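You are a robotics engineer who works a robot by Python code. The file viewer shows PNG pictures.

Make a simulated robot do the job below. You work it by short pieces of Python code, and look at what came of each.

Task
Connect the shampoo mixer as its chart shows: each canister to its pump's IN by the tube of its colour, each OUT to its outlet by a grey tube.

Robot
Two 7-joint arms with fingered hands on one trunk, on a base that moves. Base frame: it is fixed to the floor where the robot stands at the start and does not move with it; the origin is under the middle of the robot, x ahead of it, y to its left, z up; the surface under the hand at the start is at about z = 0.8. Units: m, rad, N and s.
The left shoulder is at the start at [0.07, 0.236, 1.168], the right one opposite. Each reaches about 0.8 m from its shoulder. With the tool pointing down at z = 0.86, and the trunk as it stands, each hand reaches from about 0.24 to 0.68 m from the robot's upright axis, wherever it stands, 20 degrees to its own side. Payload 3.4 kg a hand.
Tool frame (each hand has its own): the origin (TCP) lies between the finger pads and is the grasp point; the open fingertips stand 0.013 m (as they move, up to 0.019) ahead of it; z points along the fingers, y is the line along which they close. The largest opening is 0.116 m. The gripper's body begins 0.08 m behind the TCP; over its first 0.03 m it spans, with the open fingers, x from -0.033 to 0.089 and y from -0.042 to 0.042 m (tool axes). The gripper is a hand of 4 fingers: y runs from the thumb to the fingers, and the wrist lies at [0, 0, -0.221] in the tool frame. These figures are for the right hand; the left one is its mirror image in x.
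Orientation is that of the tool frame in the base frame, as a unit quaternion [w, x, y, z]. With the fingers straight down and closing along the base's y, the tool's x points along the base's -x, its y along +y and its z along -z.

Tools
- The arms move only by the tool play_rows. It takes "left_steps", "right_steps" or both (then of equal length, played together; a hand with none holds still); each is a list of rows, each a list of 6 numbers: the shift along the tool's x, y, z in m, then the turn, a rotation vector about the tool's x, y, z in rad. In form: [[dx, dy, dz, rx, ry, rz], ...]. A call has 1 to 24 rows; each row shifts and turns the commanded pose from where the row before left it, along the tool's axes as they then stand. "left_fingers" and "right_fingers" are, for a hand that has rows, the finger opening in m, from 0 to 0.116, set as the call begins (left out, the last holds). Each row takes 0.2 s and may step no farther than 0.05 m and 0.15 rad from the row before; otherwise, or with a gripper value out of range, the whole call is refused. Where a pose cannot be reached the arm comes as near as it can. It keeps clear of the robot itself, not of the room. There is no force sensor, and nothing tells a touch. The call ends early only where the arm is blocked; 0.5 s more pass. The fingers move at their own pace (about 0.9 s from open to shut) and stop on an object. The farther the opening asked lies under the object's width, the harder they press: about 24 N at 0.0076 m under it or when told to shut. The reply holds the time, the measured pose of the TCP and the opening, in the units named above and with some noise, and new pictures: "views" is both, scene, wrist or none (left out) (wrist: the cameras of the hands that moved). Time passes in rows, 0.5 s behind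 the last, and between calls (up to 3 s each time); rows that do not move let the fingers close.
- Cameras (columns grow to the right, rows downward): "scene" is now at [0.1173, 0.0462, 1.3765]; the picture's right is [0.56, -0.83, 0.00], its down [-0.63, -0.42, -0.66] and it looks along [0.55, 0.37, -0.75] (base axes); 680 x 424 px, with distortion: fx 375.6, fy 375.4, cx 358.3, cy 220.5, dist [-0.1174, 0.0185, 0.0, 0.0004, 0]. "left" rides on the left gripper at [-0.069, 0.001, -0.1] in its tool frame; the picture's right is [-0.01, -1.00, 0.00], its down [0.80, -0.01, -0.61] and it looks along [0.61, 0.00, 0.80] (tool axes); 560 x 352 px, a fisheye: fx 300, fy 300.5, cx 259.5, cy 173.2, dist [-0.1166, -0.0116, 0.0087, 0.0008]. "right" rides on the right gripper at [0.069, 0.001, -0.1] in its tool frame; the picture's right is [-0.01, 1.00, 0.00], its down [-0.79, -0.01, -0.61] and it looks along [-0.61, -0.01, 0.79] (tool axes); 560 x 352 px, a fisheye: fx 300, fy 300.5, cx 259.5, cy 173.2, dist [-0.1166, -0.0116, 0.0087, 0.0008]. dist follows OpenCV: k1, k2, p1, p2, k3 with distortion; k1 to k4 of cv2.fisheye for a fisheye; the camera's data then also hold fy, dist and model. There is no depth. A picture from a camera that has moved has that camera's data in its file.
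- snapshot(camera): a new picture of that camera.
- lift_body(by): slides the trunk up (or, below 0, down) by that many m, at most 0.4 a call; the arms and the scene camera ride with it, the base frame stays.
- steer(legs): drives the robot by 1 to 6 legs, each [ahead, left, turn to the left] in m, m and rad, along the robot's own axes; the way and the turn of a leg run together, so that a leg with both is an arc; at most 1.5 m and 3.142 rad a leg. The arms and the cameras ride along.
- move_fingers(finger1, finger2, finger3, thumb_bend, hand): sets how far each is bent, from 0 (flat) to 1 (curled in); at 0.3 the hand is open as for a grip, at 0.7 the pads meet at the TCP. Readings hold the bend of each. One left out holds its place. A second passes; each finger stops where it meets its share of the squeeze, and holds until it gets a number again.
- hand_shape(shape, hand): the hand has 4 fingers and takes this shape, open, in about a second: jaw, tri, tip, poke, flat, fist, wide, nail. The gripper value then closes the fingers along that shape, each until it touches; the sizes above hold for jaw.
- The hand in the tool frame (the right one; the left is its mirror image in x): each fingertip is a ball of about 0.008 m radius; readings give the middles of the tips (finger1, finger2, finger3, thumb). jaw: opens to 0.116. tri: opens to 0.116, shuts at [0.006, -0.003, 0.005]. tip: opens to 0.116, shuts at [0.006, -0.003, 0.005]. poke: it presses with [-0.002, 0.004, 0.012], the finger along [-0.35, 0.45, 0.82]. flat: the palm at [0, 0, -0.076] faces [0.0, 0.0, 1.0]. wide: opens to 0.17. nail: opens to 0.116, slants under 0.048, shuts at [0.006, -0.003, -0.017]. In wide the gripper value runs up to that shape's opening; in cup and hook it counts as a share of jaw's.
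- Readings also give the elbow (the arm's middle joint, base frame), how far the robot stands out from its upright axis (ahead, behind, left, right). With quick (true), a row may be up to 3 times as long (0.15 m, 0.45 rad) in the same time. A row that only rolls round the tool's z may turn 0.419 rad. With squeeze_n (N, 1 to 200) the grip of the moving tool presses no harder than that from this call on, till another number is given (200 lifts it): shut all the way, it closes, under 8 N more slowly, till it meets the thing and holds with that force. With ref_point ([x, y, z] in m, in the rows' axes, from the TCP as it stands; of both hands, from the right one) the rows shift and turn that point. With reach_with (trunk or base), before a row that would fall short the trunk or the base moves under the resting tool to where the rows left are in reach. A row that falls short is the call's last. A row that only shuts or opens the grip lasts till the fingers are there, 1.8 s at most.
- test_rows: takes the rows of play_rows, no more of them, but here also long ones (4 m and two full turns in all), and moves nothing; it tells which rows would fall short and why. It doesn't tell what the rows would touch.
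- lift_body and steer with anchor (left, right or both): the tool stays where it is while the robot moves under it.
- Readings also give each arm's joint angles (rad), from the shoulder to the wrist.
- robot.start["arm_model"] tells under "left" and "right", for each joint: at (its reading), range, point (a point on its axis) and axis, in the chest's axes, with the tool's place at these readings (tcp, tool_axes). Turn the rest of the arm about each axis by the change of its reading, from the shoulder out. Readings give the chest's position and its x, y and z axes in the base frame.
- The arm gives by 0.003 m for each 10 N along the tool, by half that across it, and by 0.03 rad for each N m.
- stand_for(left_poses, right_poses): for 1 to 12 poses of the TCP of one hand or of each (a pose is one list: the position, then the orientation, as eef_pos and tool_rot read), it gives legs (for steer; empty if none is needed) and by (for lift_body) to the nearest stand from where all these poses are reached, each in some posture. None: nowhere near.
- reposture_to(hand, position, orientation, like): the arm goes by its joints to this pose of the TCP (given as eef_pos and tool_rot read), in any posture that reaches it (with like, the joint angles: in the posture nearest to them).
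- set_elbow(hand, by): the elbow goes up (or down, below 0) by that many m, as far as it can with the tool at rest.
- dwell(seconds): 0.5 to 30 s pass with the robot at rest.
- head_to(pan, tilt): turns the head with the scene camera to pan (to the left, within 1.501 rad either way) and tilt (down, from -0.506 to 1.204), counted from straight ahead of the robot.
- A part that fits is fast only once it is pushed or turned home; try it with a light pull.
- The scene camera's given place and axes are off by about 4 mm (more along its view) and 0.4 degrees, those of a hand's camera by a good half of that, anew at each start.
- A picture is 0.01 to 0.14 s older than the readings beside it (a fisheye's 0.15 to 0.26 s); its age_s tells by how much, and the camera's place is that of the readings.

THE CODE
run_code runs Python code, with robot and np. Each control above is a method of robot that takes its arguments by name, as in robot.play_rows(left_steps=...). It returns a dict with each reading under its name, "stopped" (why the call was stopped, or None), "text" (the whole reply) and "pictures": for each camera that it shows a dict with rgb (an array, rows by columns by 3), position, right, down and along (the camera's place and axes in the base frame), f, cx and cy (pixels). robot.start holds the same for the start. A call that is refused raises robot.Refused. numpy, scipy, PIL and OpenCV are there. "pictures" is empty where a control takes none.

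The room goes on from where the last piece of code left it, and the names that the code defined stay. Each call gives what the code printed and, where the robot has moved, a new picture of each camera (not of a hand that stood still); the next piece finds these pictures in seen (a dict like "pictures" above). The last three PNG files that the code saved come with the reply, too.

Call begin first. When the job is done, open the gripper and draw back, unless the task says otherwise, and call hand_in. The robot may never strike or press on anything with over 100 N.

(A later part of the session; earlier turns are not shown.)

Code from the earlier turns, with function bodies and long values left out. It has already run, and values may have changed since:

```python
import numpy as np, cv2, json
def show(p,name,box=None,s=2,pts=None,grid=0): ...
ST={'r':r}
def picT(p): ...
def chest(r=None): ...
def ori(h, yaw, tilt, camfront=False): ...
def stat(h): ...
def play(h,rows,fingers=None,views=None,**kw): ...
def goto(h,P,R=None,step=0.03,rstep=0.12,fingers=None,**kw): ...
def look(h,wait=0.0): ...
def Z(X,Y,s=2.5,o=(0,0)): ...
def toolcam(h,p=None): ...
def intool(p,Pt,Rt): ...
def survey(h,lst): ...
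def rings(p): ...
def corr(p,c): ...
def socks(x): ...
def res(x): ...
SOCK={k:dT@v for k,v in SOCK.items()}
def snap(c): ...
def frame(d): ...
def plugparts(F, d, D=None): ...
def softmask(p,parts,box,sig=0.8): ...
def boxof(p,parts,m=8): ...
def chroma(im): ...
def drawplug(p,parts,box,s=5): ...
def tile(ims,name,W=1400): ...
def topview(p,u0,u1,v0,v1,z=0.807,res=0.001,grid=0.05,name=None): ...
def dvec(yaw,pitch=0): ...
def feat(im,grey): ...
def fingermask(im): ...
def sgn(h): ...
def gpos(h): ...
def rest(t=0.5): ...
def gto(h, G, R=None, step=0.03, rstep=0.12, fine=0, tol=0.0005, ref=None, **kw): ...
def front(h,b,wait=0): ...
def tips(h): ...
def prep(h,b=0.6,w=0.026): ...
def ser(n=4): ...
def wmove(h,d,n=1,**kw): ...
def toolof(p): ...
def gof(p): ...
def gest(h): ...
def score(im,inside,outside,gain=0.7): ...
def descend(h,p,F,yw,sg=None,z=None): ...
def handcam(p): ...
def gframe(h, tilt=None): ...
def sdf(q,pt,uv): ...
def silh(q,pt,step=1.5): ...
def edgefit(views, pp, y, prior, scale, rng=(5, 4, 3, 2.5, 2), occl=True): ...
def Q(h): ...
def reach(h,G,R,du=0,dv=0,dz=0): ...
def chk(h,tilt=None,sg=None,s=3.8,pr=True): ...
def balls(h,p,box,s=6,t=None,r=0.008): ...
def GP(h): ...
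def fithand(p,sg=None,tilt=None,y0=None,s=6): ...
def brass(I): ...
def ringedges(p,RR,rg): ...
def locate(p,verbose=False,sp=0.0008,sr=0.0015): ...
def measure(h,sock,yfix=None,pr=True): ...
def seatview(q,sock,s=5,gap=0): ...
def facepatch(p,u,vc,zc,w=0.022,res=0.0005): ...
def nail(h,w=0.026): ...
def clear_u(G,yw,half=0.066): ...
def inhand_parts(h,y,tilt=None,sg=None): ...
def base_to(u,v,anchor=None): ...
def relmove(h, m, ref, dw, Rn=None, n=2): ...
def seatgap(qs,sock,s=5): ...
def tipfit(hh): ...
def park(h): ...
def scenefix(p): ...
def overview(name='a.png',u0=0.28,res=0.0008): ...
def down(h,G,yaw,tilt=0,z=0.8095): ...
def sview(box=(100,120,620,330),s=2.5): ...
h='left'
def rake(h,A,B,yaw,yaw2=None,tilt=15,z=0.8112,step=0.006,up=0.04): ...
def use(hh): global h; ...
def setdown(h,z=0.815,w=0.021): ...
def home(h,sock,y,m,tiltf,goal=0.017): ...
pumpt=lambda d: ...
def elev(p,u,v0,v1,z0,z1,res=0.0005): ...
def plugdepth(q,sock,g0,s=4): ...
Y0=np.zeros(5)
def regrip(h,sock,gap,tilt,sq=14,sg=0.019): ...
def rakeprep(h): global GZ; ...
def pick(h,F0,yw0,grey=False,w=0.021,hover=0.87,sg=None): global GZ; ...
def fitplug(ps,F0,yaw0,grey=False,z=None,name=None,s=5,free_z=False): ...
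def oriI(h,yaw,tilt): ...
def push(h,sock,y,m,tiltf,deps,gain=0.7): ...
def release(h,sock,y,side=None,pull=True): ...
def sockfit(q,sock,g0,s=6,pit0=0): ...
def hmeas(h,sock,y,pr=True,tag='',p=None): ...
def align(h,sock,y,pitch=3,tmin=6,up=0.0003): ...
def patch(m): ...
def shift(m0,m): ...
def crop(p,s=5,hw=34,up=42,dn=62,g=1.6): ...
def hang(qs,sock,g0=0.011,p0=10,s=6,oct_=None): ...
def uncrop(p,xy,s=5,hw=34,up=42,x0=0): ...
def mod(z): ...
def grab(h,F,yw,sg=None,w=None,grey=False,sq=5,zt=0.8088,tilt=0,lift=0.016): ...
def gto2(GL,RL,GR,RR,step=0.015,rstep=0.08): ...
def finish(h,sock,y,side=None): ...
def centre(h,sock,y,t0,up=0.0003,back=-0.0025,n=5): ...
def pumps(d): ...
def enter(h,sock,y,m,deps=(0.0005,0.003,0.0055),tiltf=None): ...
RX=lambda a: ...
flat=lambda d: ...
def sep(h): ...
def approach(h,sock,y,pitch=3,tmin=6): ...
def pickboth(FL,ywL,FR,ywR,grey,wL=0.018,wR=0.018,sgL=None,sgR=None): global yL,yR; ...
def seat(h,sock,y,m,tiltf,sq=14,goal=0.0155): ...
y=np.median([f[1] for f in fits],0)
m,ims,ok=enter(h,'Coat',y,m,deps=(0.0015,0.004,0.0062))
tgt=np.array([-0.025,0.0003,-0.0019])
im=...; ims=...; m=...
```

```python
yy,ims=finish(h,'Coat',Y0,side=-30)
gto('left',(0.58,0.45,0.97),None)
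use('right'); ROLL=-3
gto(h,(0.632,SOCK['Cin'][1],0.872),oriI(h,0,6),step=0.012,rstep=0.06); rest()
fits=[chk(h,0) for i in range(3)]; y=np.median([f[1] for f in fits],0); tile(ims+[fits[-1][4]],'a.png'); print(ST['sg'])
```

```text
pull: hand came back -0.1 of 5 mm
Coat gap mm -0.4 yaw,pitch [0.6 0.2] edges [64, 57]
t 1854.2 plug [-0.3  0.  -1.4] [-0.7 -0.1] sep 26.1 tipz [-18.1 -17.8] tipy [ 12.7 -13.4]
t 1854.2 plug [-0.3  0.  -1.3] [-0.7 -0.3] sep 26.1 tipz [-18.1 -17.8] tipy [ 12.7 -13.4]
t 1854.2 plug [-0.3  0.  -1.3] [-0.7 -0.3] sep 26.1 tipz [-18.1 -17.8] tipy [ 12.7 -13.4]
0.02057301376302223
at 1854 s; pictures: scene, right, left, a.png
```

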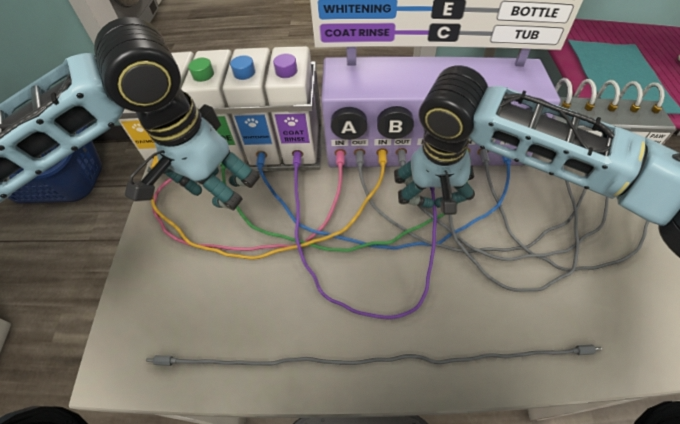

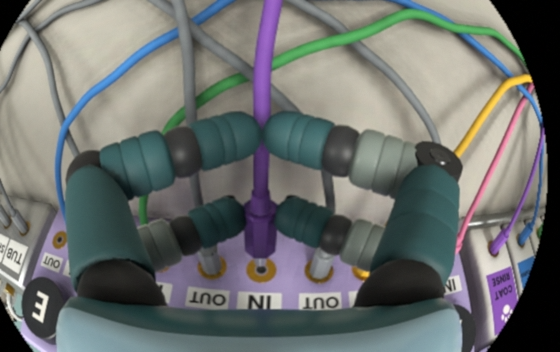

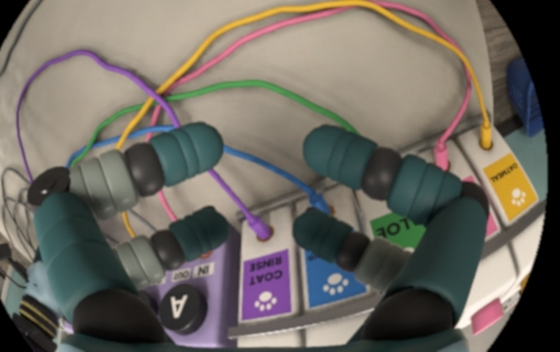

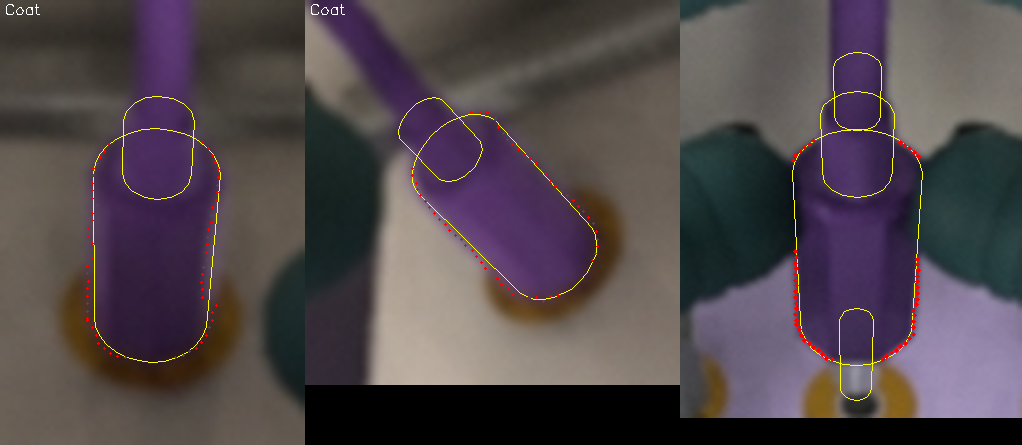

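```python
y[4]=-0.5
m=hmeas(h,'Cin',y); Rn=oriI(h,-y[3],1.5)
relmove(h,m,m['tipT'],np.array([-0.018,0,0.010])-m['tip'],Rn); m=hmeas(h,'Cin',y)
relmove(h,m,m['tipT'],np.array([-0.009,0,0.0008])-m['tip'],Rn)
m=centre(h,'Cin',y,1.5); show(m['p'],'b.png',(110,110,420,310),4); tile([m['im'],crop(m['p'],4)],'a.png')
```

```text
depth -61.6 tip [ 1.2 29.9] C [ 1.3 26.6] tilt 5.8 edges 114 sep 26.1
 depth -17.9 tip [0.1 9. ] C [0.2 8.3] tilt 1.7 edges 122 sep 26.1
a0 depth -3.5 tip [0.1 0.2] C [-0.1 -0.2] tilt 1.2 edges 124 sep 26.1
at 1859 s; pictures: scene, right, b.png, a.png
```

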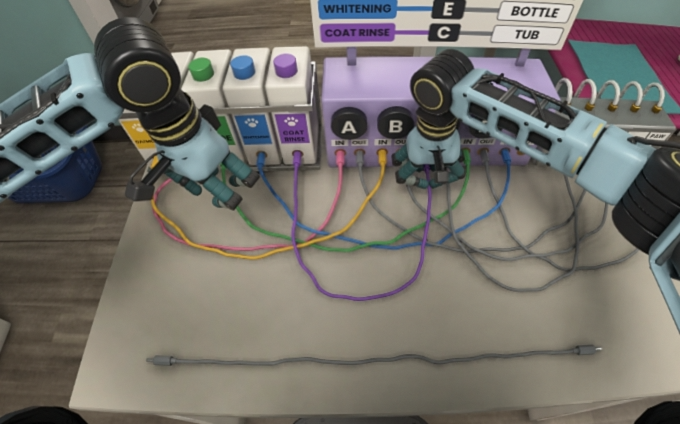

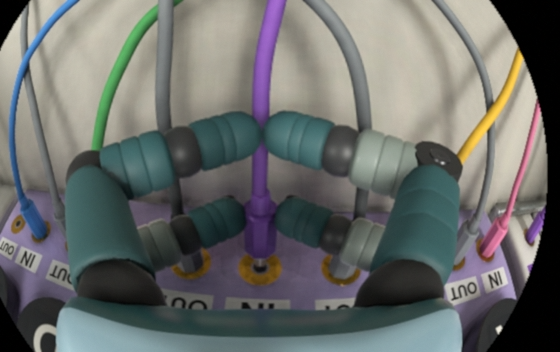

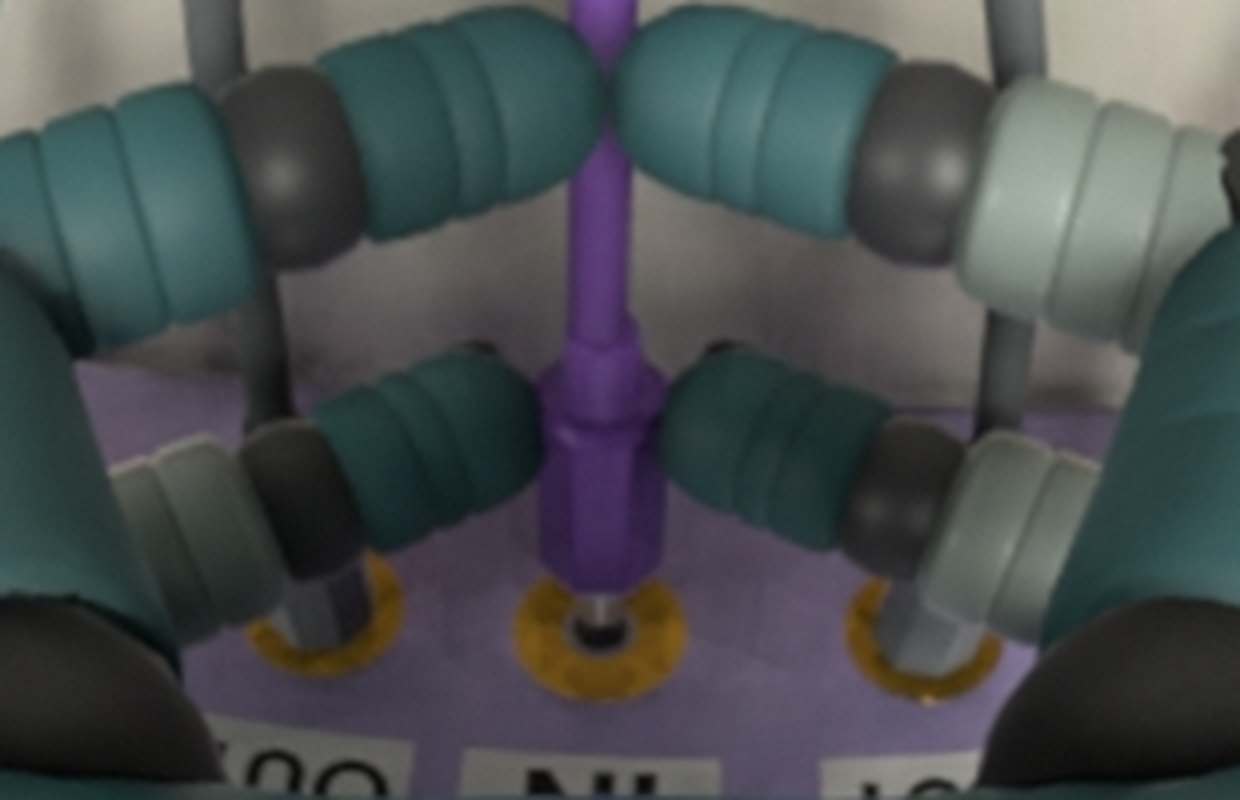

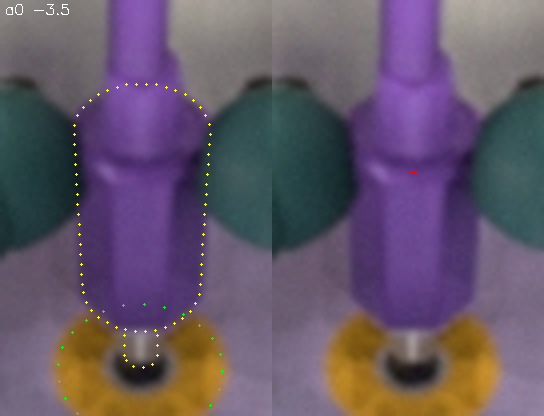

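```python
def step(h,sock,y,m,d,tilt,cz=0.0,cy=0.0,gain=0.6):
    Rn=oriI(h,-y[3],tilt); dw=np.r_[np.clip(d-m['dep'],-0.004,0.004),gain*(np.array([cy,cz])-m['C'][1:])]
    relmove(h,m,m['CT'],dw,Rn); m=hmeas(h,sock,y,tag='s%.1f'%(d*1000)); t=tips(h); print('    tips',np.round(t[1:3,1:]*1000,1).tolist(),'bend',ST['r'][h+'_bend']); return m
m0=m; ims=[]
for d,tl,cz in ((0.0005,1.5,0.0),(0.0028,3,0.0003),(0.0048,6,0.0006)):
    m=step(h,'Cin',y,m,d,tl,cz); ims.append(m['im']); s=shift(m0,m); print('    shift',s)
    if abs(s[1])>3: break
show(m['p'],'b.png',(110,110,420,310),4); tile(ims,'a.png')
```

```text
s0.5 depth -0.3 tip [-0.6  0.4] C [-0.4 -0.2] tilt 1.4 edges 118 sep 26.1
    tips [[12.7, -18.1], [-13.4, -17.8]] bend [0.75, 0.72, 0.72, 0.54]
    shift (np.int64(0), np.int64(0), 0.98)
s2.8 depth 3.0 tip [0.2 1.5] C [ 0.  -0.1] tilt 3.2 edges 110 sep 26.1
    tips [[12.7, -18.1], [-13.4, -17.8]] bend [0.75, 0.72, 0.72, 0.54]
    shift (np.int64(0), np.int64(-1), 0.94)
s4.8 depth 4.2 tip [0.8 4.9] C [0.7 1.7] tilt 5.7 edges 103 sep 26.1
    tips [[12.7, -18.1], [-13.4, -17.8]] bend [0.75, 0.72, 0.72, 0.54]
    shift (np.int64(-1), np.int64(-1), 0.82)
at 1863 s; pictures: scene, right, b.png, a.png
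```

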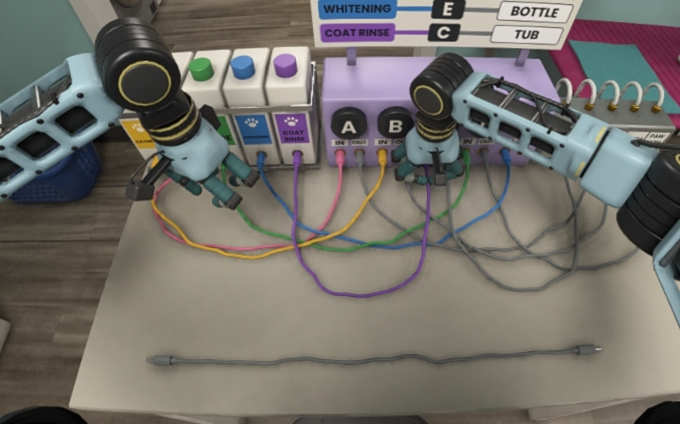

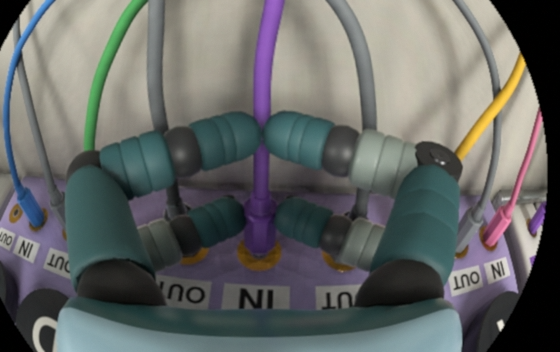

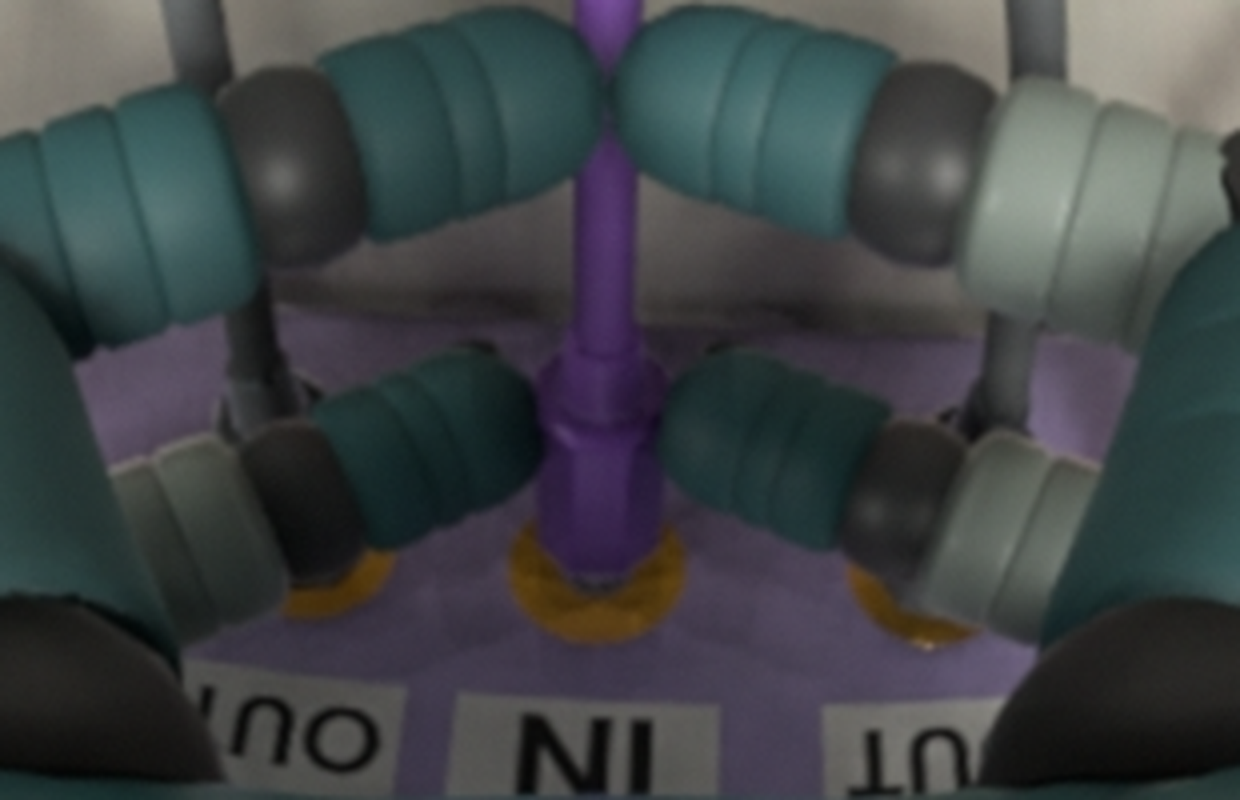

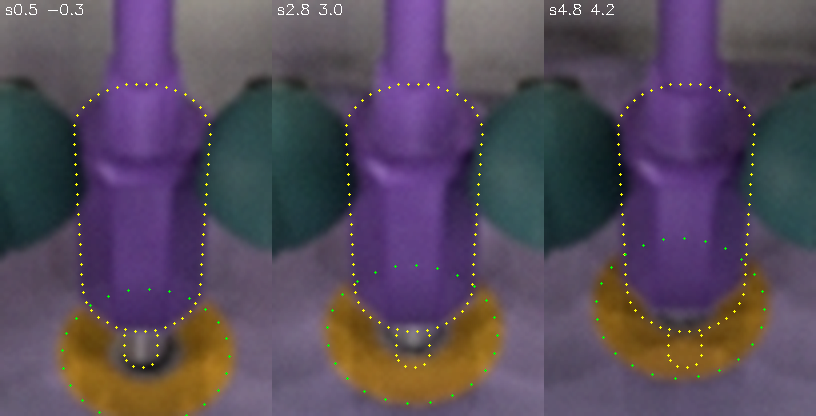

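```python
ims=[]
for d,tl,cz in ((0.0060,9,0.001),(0.0072,12,0.001)):
    m=step(h,'Cin',y,m,d,tl,cz); ims.append(m['im']); s=shift(m0,m); print('    shift',s, 'roll %.1f'%np.degrees(np.arcsin(abs(m['R'][2,1]))))
show(m['p'],'b.png',(110,110,420,310),4); tile(ims,'a.png')
```

```text
s6.0 depth 6.7 tip [0.5 5.3] C [-0.   0.1] tilt 9.1 edges 99 sep 26.1
    tips [[12.7, -18.1], [-13.4, -17.8]] bend [0.75, 0.72, 0.72, 0.54]
    shift (np.int64(-1), np.int64(0), 0.67) roll 2.9
s7.2 depth 6.6 tip [-0.7  7.4] C [-1.   0.4] tilt 11.9 edges 87 sep 26.1
    tips [[12.7, -18.1], [-13.4, -17.8]] bend [0.75, 0.72, 0.72, 0.54]
    shift (np.int64(-1), np.int64(0), 0.69) roll 3.1
at 1867 s; pictures: scene, right, b.png, a.png
```

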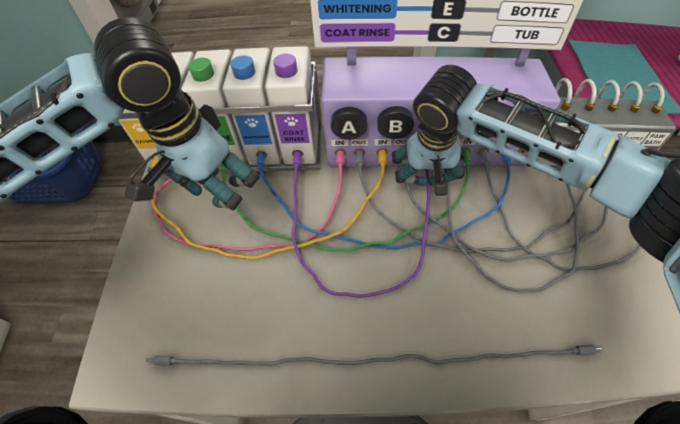

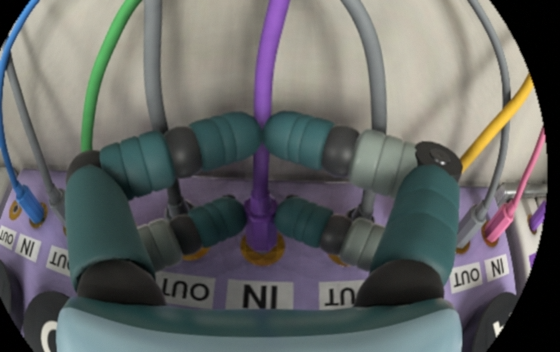

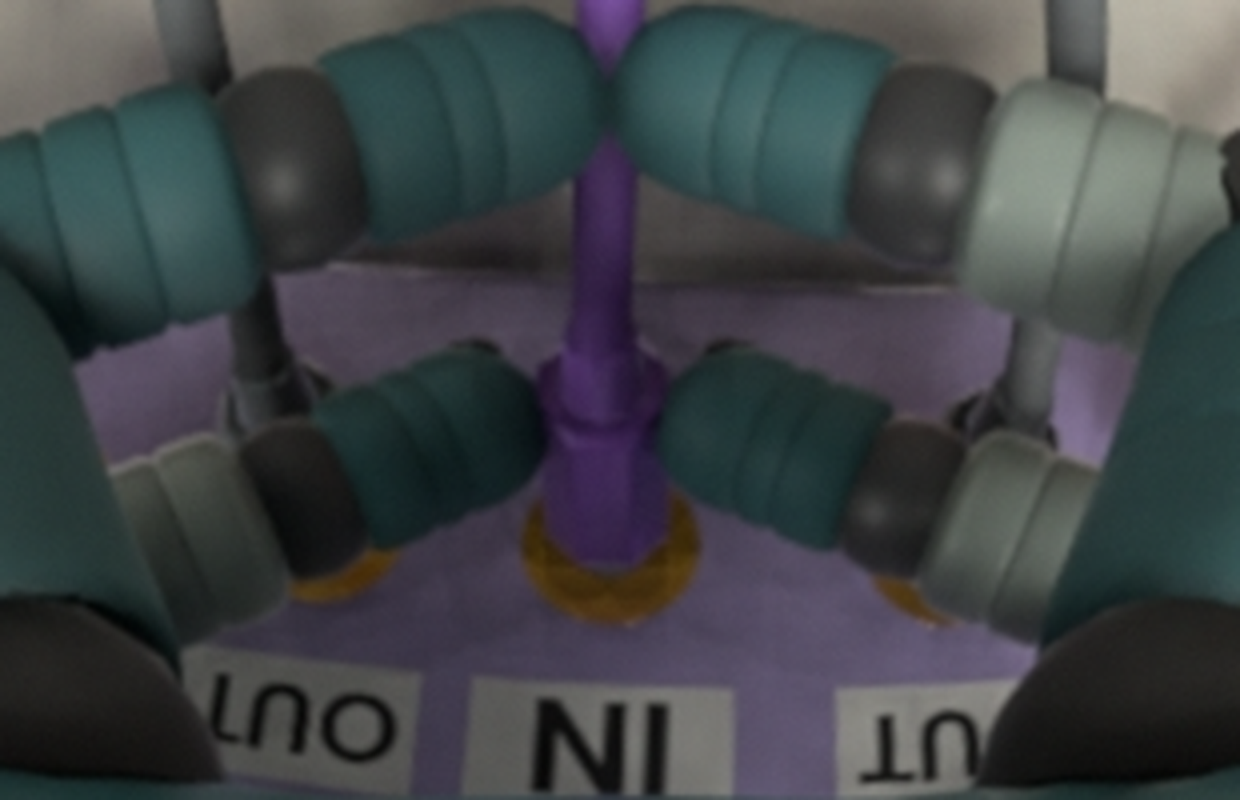

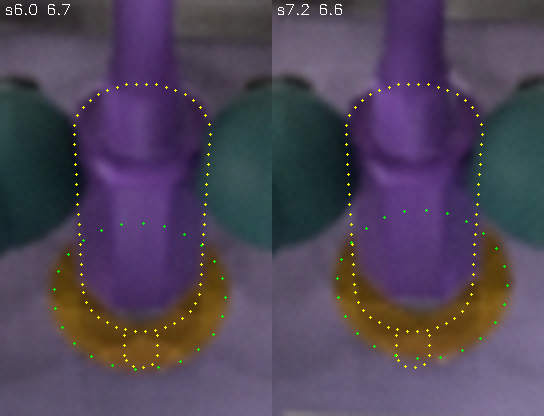

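```python
play(h,[[0]*6],fingers=0.014); rest(0.7); ims=[crop(snap(h),4)]; print(sep(h))
m=hmeas(h,'Cin',Y0,tag='open')
relmove(h,m,m['CT'],(-0.011,-0.7*m['C'][1],0.0),oriI(h,0,10)); m=hmeas(h,'Cin',Y0,tag='back'); print(np.round(m['C']*1000,1)); ims.append(crop(m['p'],4))
z,im=hang([m['q']],'Cin',0.008,4,s=4); tile(ims+im,'a.png'); show(m['p'],'b.png',(110,110,420,310),4)
```

```text
30.5
open depth 6.6 tip [-0.5  9.4] C [-1.1  2.1] tilt 12.0 edges 89 sep 30.5
back depth -3.9 tip [-1.2  7.4] C [-1.4  1.3] tilt 10.1 edges 107 sep 30.5
[-38.9  -1.4   1.3]
Cin gap 6.2 yaw 2.5 pitch 7.3 [-0.1  0.5] [68]
at 1872 s; pictures: scene, right, a.png, b.png
```

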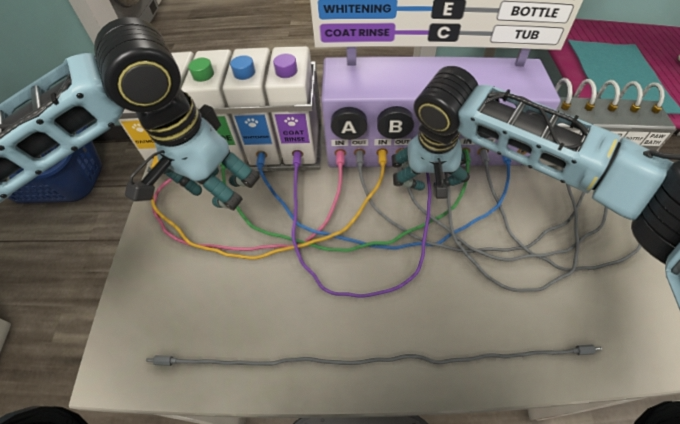

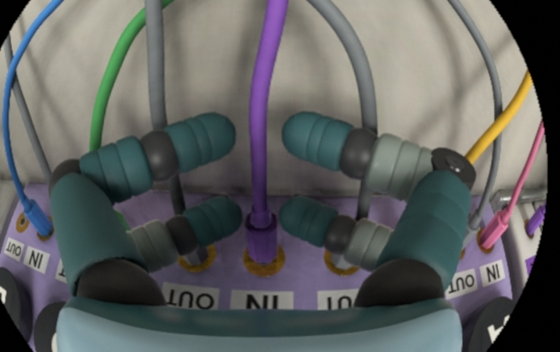

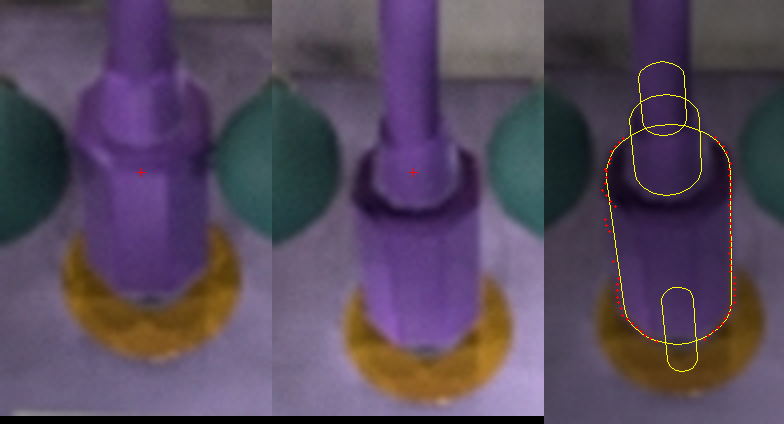

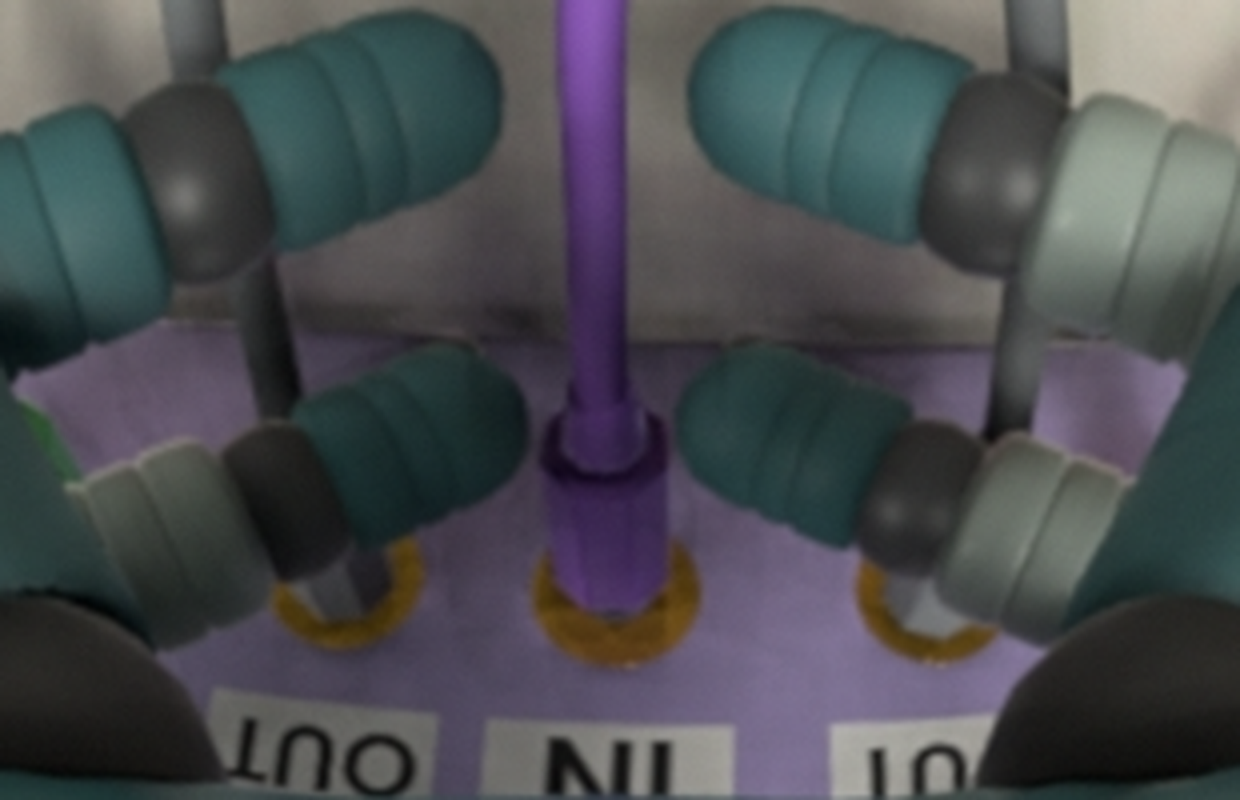

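```python
tgt=np.array([-0.0387,-0.0011,-0.0025])
for i in range(4):
    m=hmeas(h,'Cin',Y0,pr=False); e=tgt-m['C']; print(np.round(m['C']*1000,1))
    if np.linalg.norm(e)<0.0006: break
    relmove(h,m,m['CT'],e*0.85)
ims=[crop(m['p'],5)]
play(h,[[0]*6],fingers=0.0,squeeze_n=6); rest(0.7); m=hmeas(h,'Cin',Y0,tag='grip'); ims.append(crop(m['p'],5)); print(tips(h).tolist())
tile(ims,'a.png')
```

```text
[-39.   -1.4   1.3]
[-38.7   0.5  -0.8]
[-39.6  -0.2  -2.4]
[-37.9  -1.3  -2.5]
grip depth -4.0 tip [-0.7  4.1] C [-0.8 -2. ] tilt 10.1 edges 114 sep 18.6
[[0.0188, 0.01, -0.016], [-0.0185, 0.0098, -0.0161], [-0.0189, -0.0088, -0.0168], [0.0191, -0.0088, -0.0163]]
at 1879 s; pictures: scene, right, a.png
```

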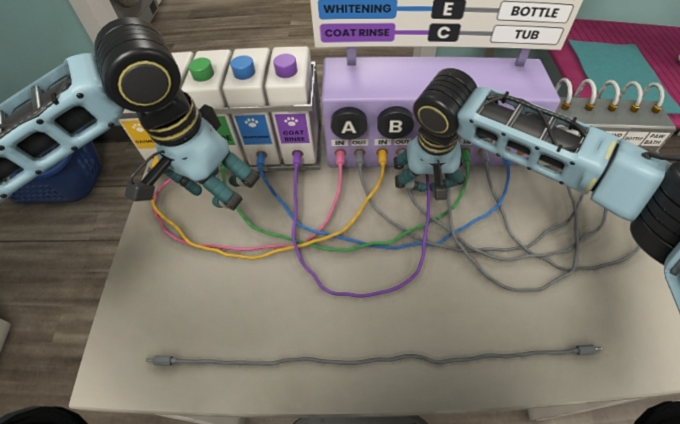

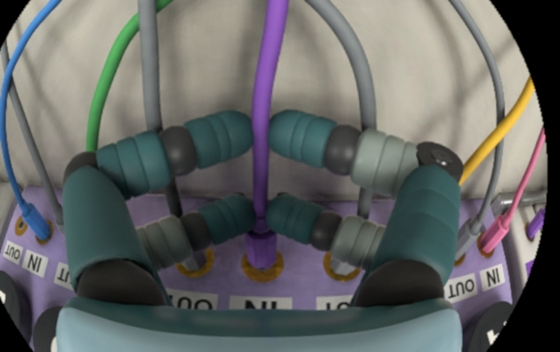

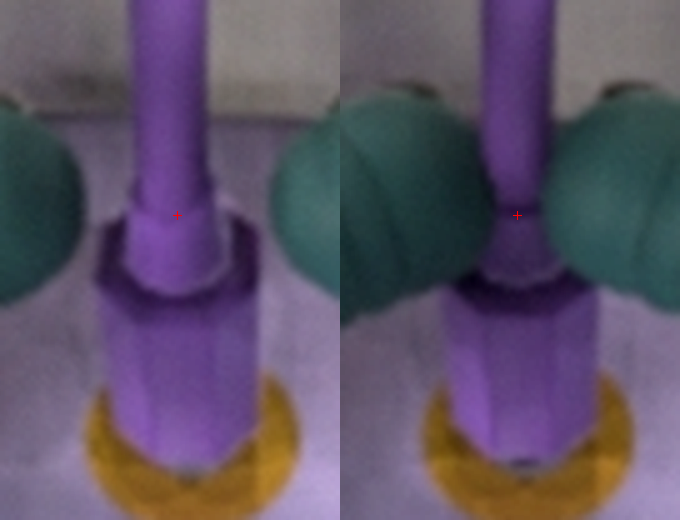

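```python
play(h,[[0]*6],fingers=0.013); rest(0.5)
tgt=np.array([-0.0387,-0.0009,-0.0044])
for i in range(4):
    m=hmeas(h,'Cin',Y0,pr=False); e=tgt-m['C']; print(np.round(m['C']*1000,1))
    if np.linalg.norm(e)<0.0006: break
    relmove(h,m,m['CT'],e*0.8)
ims=[crop(m['p'],5)]
play(h,[[0]*6],fingers=0.0,squeeze_n=6); rest(0.7); m=hmeas(h,'Cin',Y0,tag='grip'); ims.append(crop(m['p'],5)); print(tips(h).tolist())
tile(ims,'a.png')
```

```text
[-38.9  -0.9  -2.2]
[-38.6  -0.8  -4.6]
grip depth -3.7 tip [-0.4  1.4] C [-0.6 -4.8] tilt 10.1 edges 114 sep 18.8
[[0.019, 0.0104, -0.0159], [-0.0196, 0.0092, -0.0155], [-0.0188, -0.0096, -0.0163], [0.0189, -0.0094, -0.016]]
at 1884 s; pictures: scene, a.png
```

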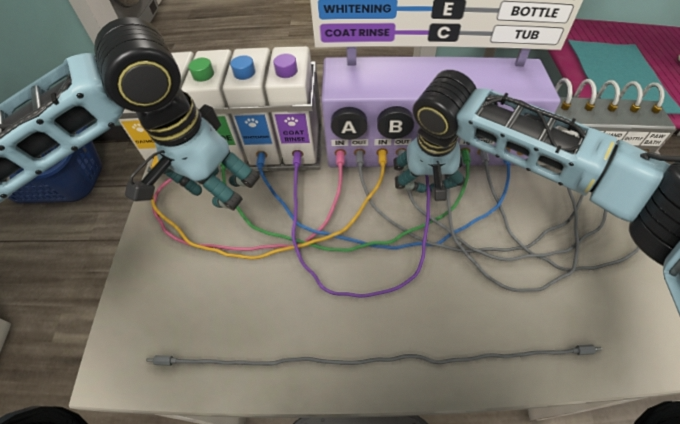

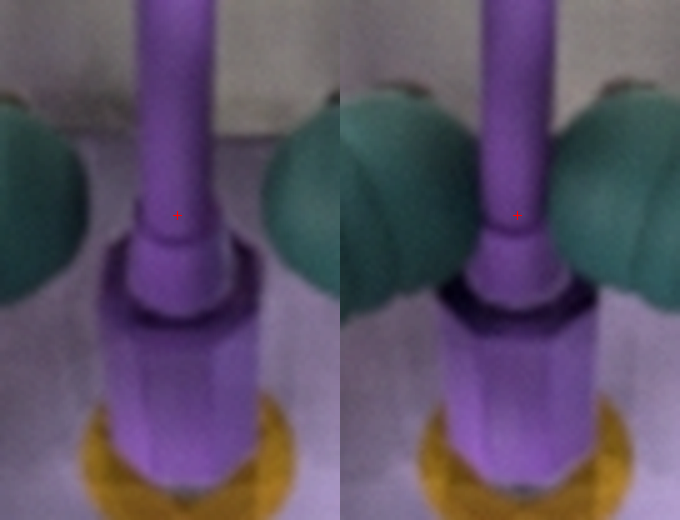

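```python
ims=[]
relmove(h,m,m['CT'],(0.0005,0.0004,0.0042),n=3); m=hmeas(h,'Cin',Y0,tag='lev'); ims.append(crop(m['p'],4))
play(h,[[0]*6],fingers=0.0,squeeze_n=12); rest(0.5); m=hmeas(h,'Cin',Y0,tag='sq'); ims.append(crop(m['p'],4))
for d in (-0.0012,0.001):
    m=step(h,'Cin',Y0,m,d,10,0.0004); ims.append(crop(m['p'],4))
tile(ims,'a.png')
```

```text
lev depth -3.6 tip [-1.4  6.4] C [-1.6  0.2] tilt 10.2 edges 106 sep 18.8
sq depth -3.5 tip [-1.5  6.3] C [-1.7  0.1] tilt 10.2 edges 104 sep 18.1
s-1.2 depth -2.2 tip [-0.5  6.9] C [-0.7  0.7] tilt 10.2 edges 103 sep 18.1
    tips [[9.2, -15.5], [-8.9, -16.2]] bend [0.74, 0.74, 0.74, 0.52]
s1.0 depth -0.5 tip [0.9 5.3] C [ 0.3 -0.6] tilt 9.9 edges 107 sep 18.1
    tips [[9.2, -15.5], [-8.9, -16.2]] bend [0.74, 0.74, 0.74, 0.52]
at 1889 s; pictures: scene, right, a.png
```

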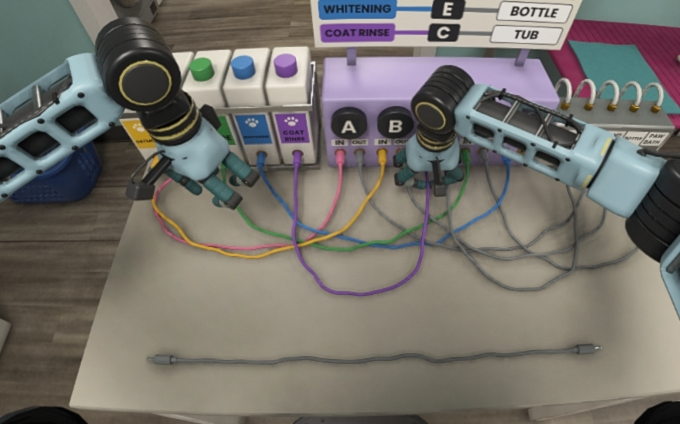

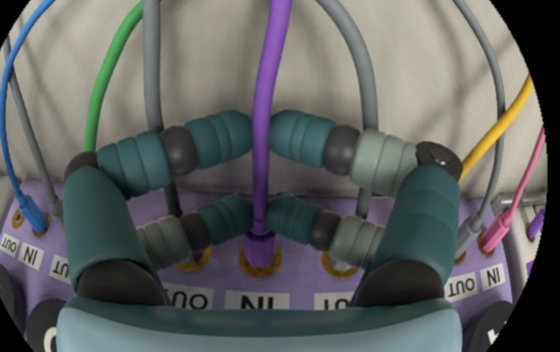

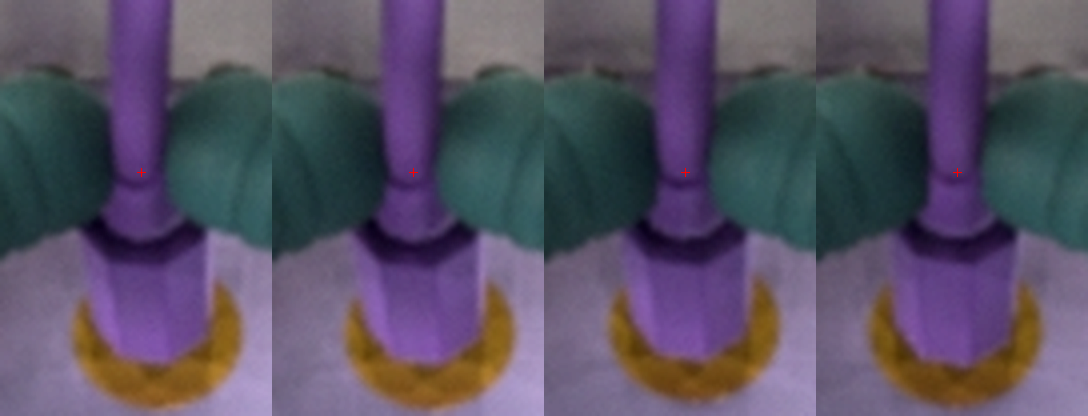

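```python
ims=[]
for d,tl in ((0.002,11),(0.004,12),(0.0055,13)):
    m=step(h,'Cin',Y0,m,d,tl,0.0005); ims.append(crop(m['p'],4)); print('    chest',chest()[0])
tile(ims,'a.png'); show(m['p'],'b.png',(110,110,420,310),4)
```

```text
s2.0 depth 3.4 tip [-0.1  6.4] C [-0.4 -0.4] tilt 11.1 edges 97 sep 18.1
    tips [[9.2, -15.5], [-8.9, -16.2]] bend [0.74, 0.74, 0.74, 0.52]
    chest [0.1255 0.2713 1.1694]
s4.0 depth 3.7 tip [0.4 8. ] C [0.1 0.9] tilt 11.7 edges 95 sep 18.1
    tips [[9.2, -15.5], [-8.9, -16.2]] bend [0.74, 0.74, 0.74, 0.52]
    chest [0.1253 0.2713 1.1694]
s5.5 depth 4.0 tip [0.9 7.9] C [ 0.3 -0.1] tilt 13.2 edges 88 sep 18.1
    tips [[9.2, -15.5], [-8.9, -16.2]] bend [0.74, 0.74, 0.74, 0.52]
    chest [0.125  0.2714 1.1693]
at 1893 s; pictures: scene, right, a.png, b.png
```

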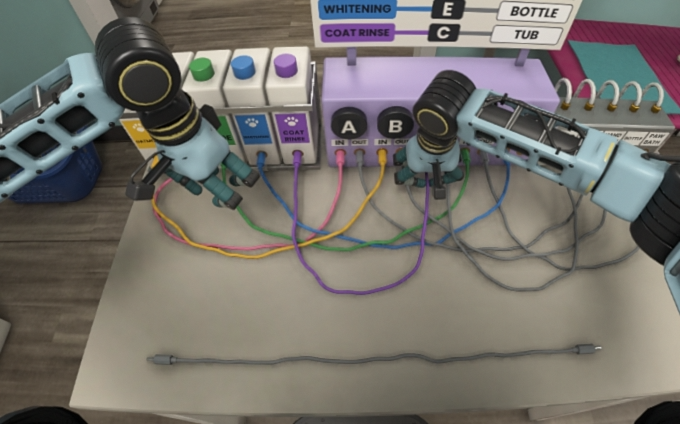

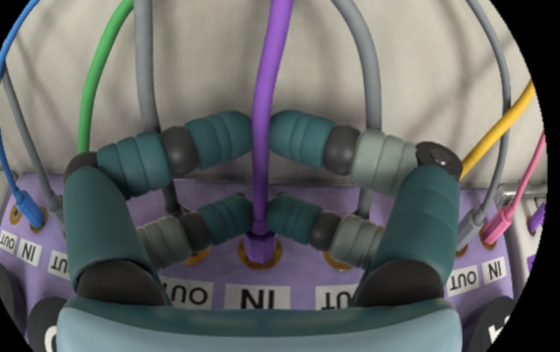

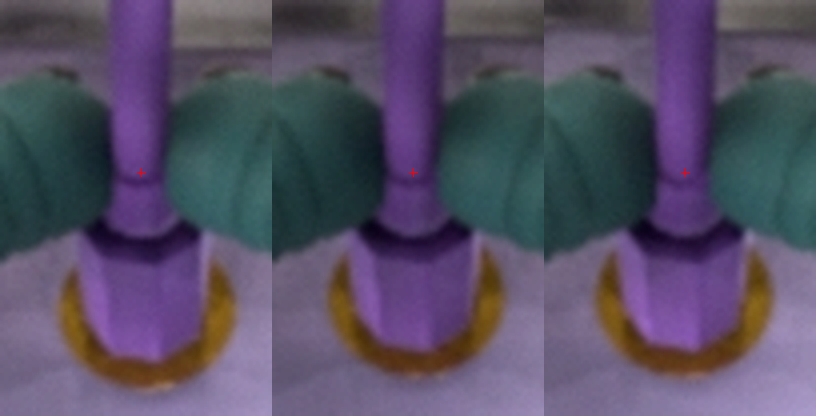

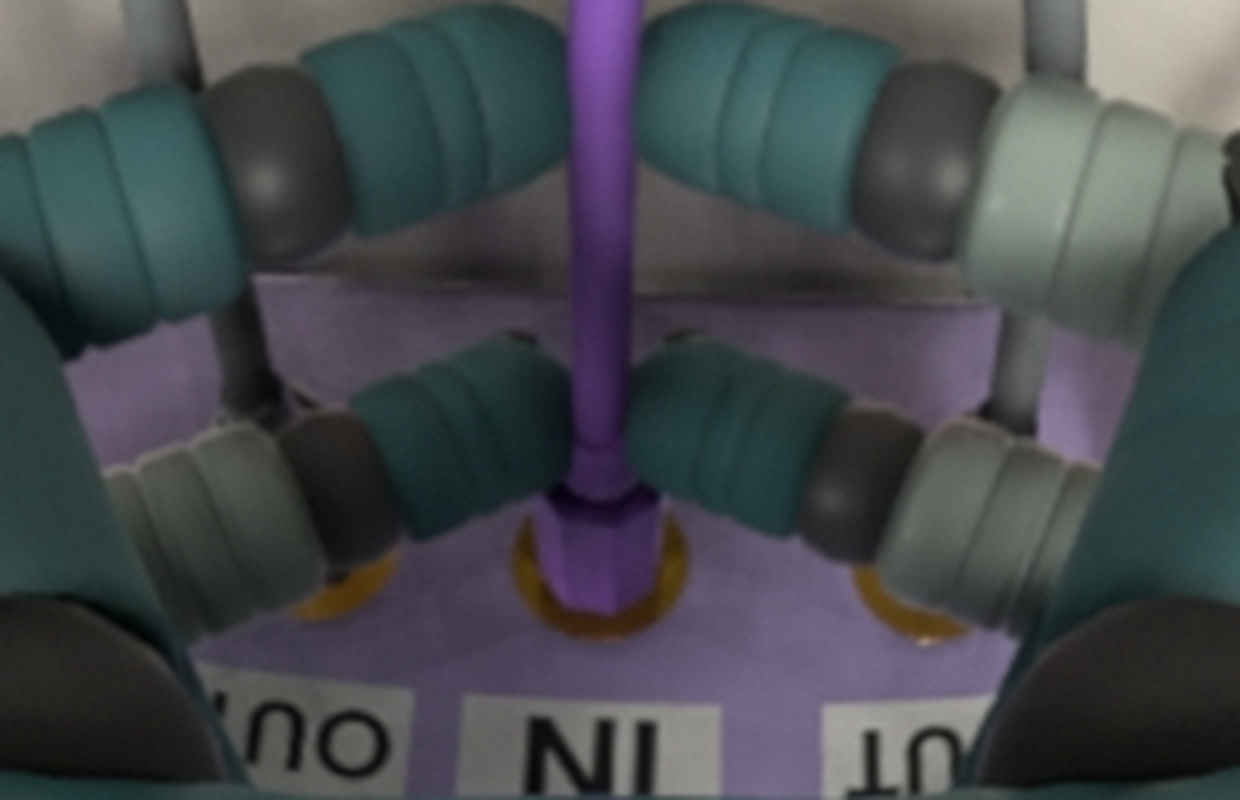

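```python
m=step(h,'Cin',Y0,m,0.006,13,0.0005)
yy,ims=finish(h,'Cin',Y0,side=-30); tile(ims,'a.png')
```

```text
s6.0 depth 4.7 tip [0.5 8.1] C [0.  0.2] tilt 13.0 edges 90 sep 18.1
    tips [[9.2, -15.5], [-8.9, -16.2]] bend [0.74, 0.74, 0.74, 0.52]
pull: hand came back 1.0 of 5 mm
Cin gap mm -0.4 yaw,pitch [1.1 2. ] edges [65, 55]
at 1904 s; pictures: scene, right, a.png
```

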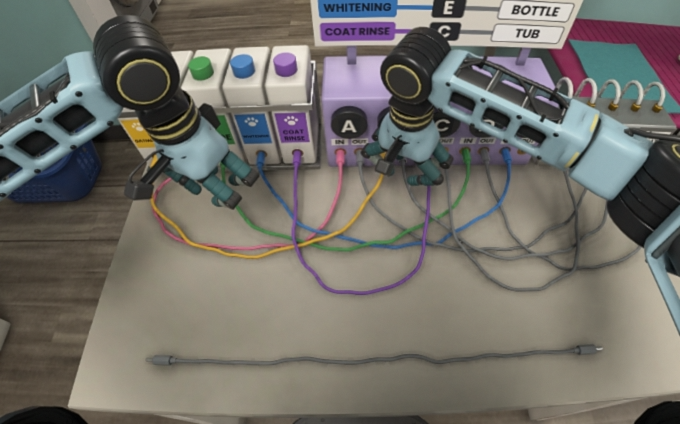

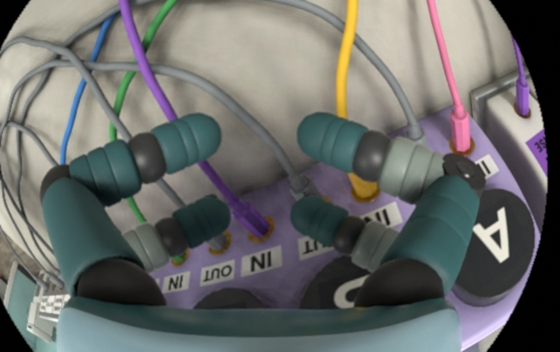

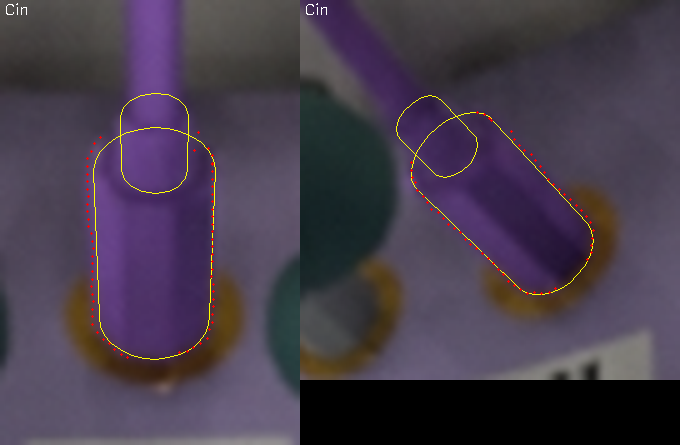

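```python
ROLL=0
gto('right',(0.60,0.10,0.96),None)
gto2((0.53,0.53,0.97),ori('left',50,0),(0.53,-0.03,0.97),ori('right',-55,0),step=0.03,rstep=0.1)
base_to(0.0,0.245); rest()
p=scenefix(snap('scene')); a=topview(p,0.28,0.46,-0.15,0.65,res=0.0006,grid=0.05,name='b.png')
```

```text
base [-0.0004  0.2433  1.1712] -0.005
at 1911 s; pictures: scene, right, left, b.png
```

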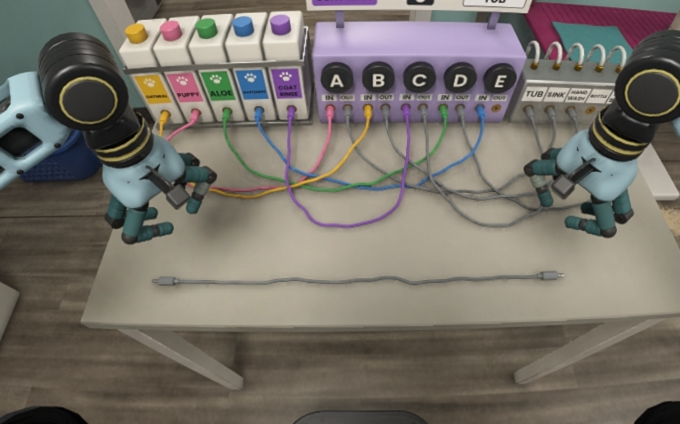

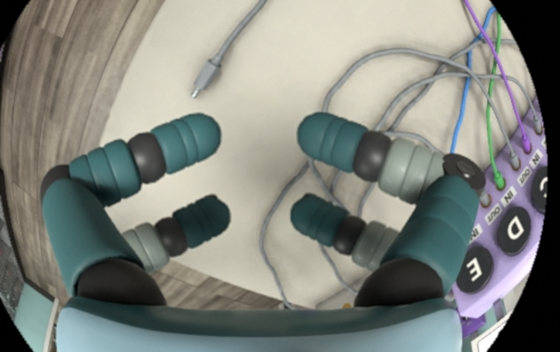

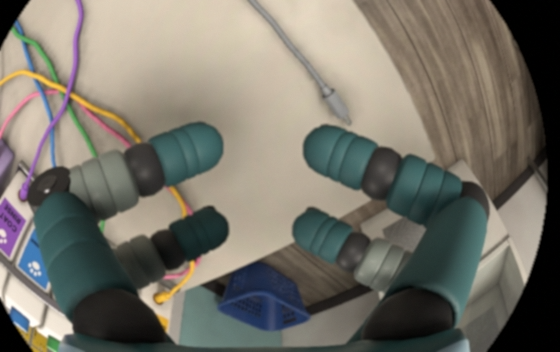

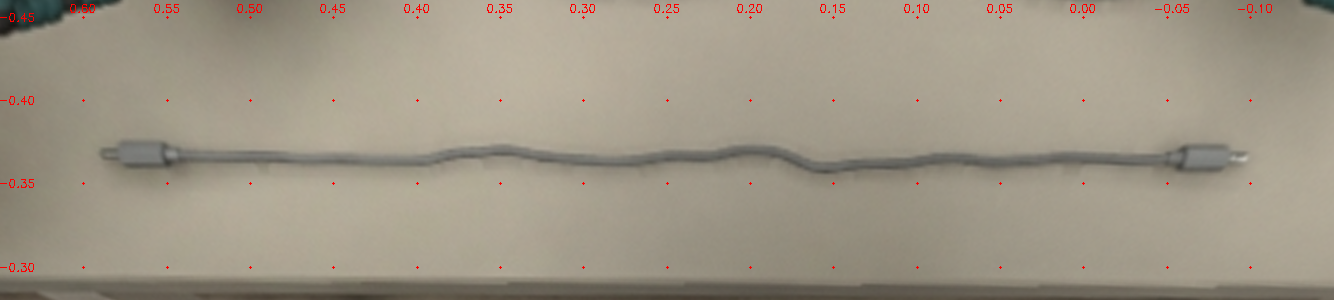

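```python
pickboth(np.array([0.365,0.577]),89,np.array([0.363,-0.086]),-90,True,wL=0.019,wR=0.019,sgL=0.0195,sgR=0.0195)
```

```text
plug [0.3608 0.5757 0.8084] 89.4 max u 0.440 half 0.0173
down at [0.3578 0.5564 0.8092] plug [0.3593 0.5758 0.8084] 89.6 hand yaw 89.9 sg 0.0188 lat -0.0012
sep on table 24.9
t 1924.1 plug [-0.3  0.  -1.9] [1.3 3.5] sep 24.9 tipz [-16.  -17.6] tipy [ 12.5 -12.4]
plug [ 0.3622 -0.0854  0.8084] -90.4 max u 0.442 half 0.0172
down at [ 0.3621 -0.0649  0.8092] plug [ 0.3616 -0.0855  0.8084] -90.5 hand yaw -90.7 sg 0.0206 lat 0.0004
sep on table 25.9
t 1937.3 plug [-0.3  0.1 -1.9] [-1.4  1.8] sep 25.9 tipz [-17.9 -18.2] tipy [ 12.7 -13.2]
at 1937 s; pictures: scene, right, left, a.png
```

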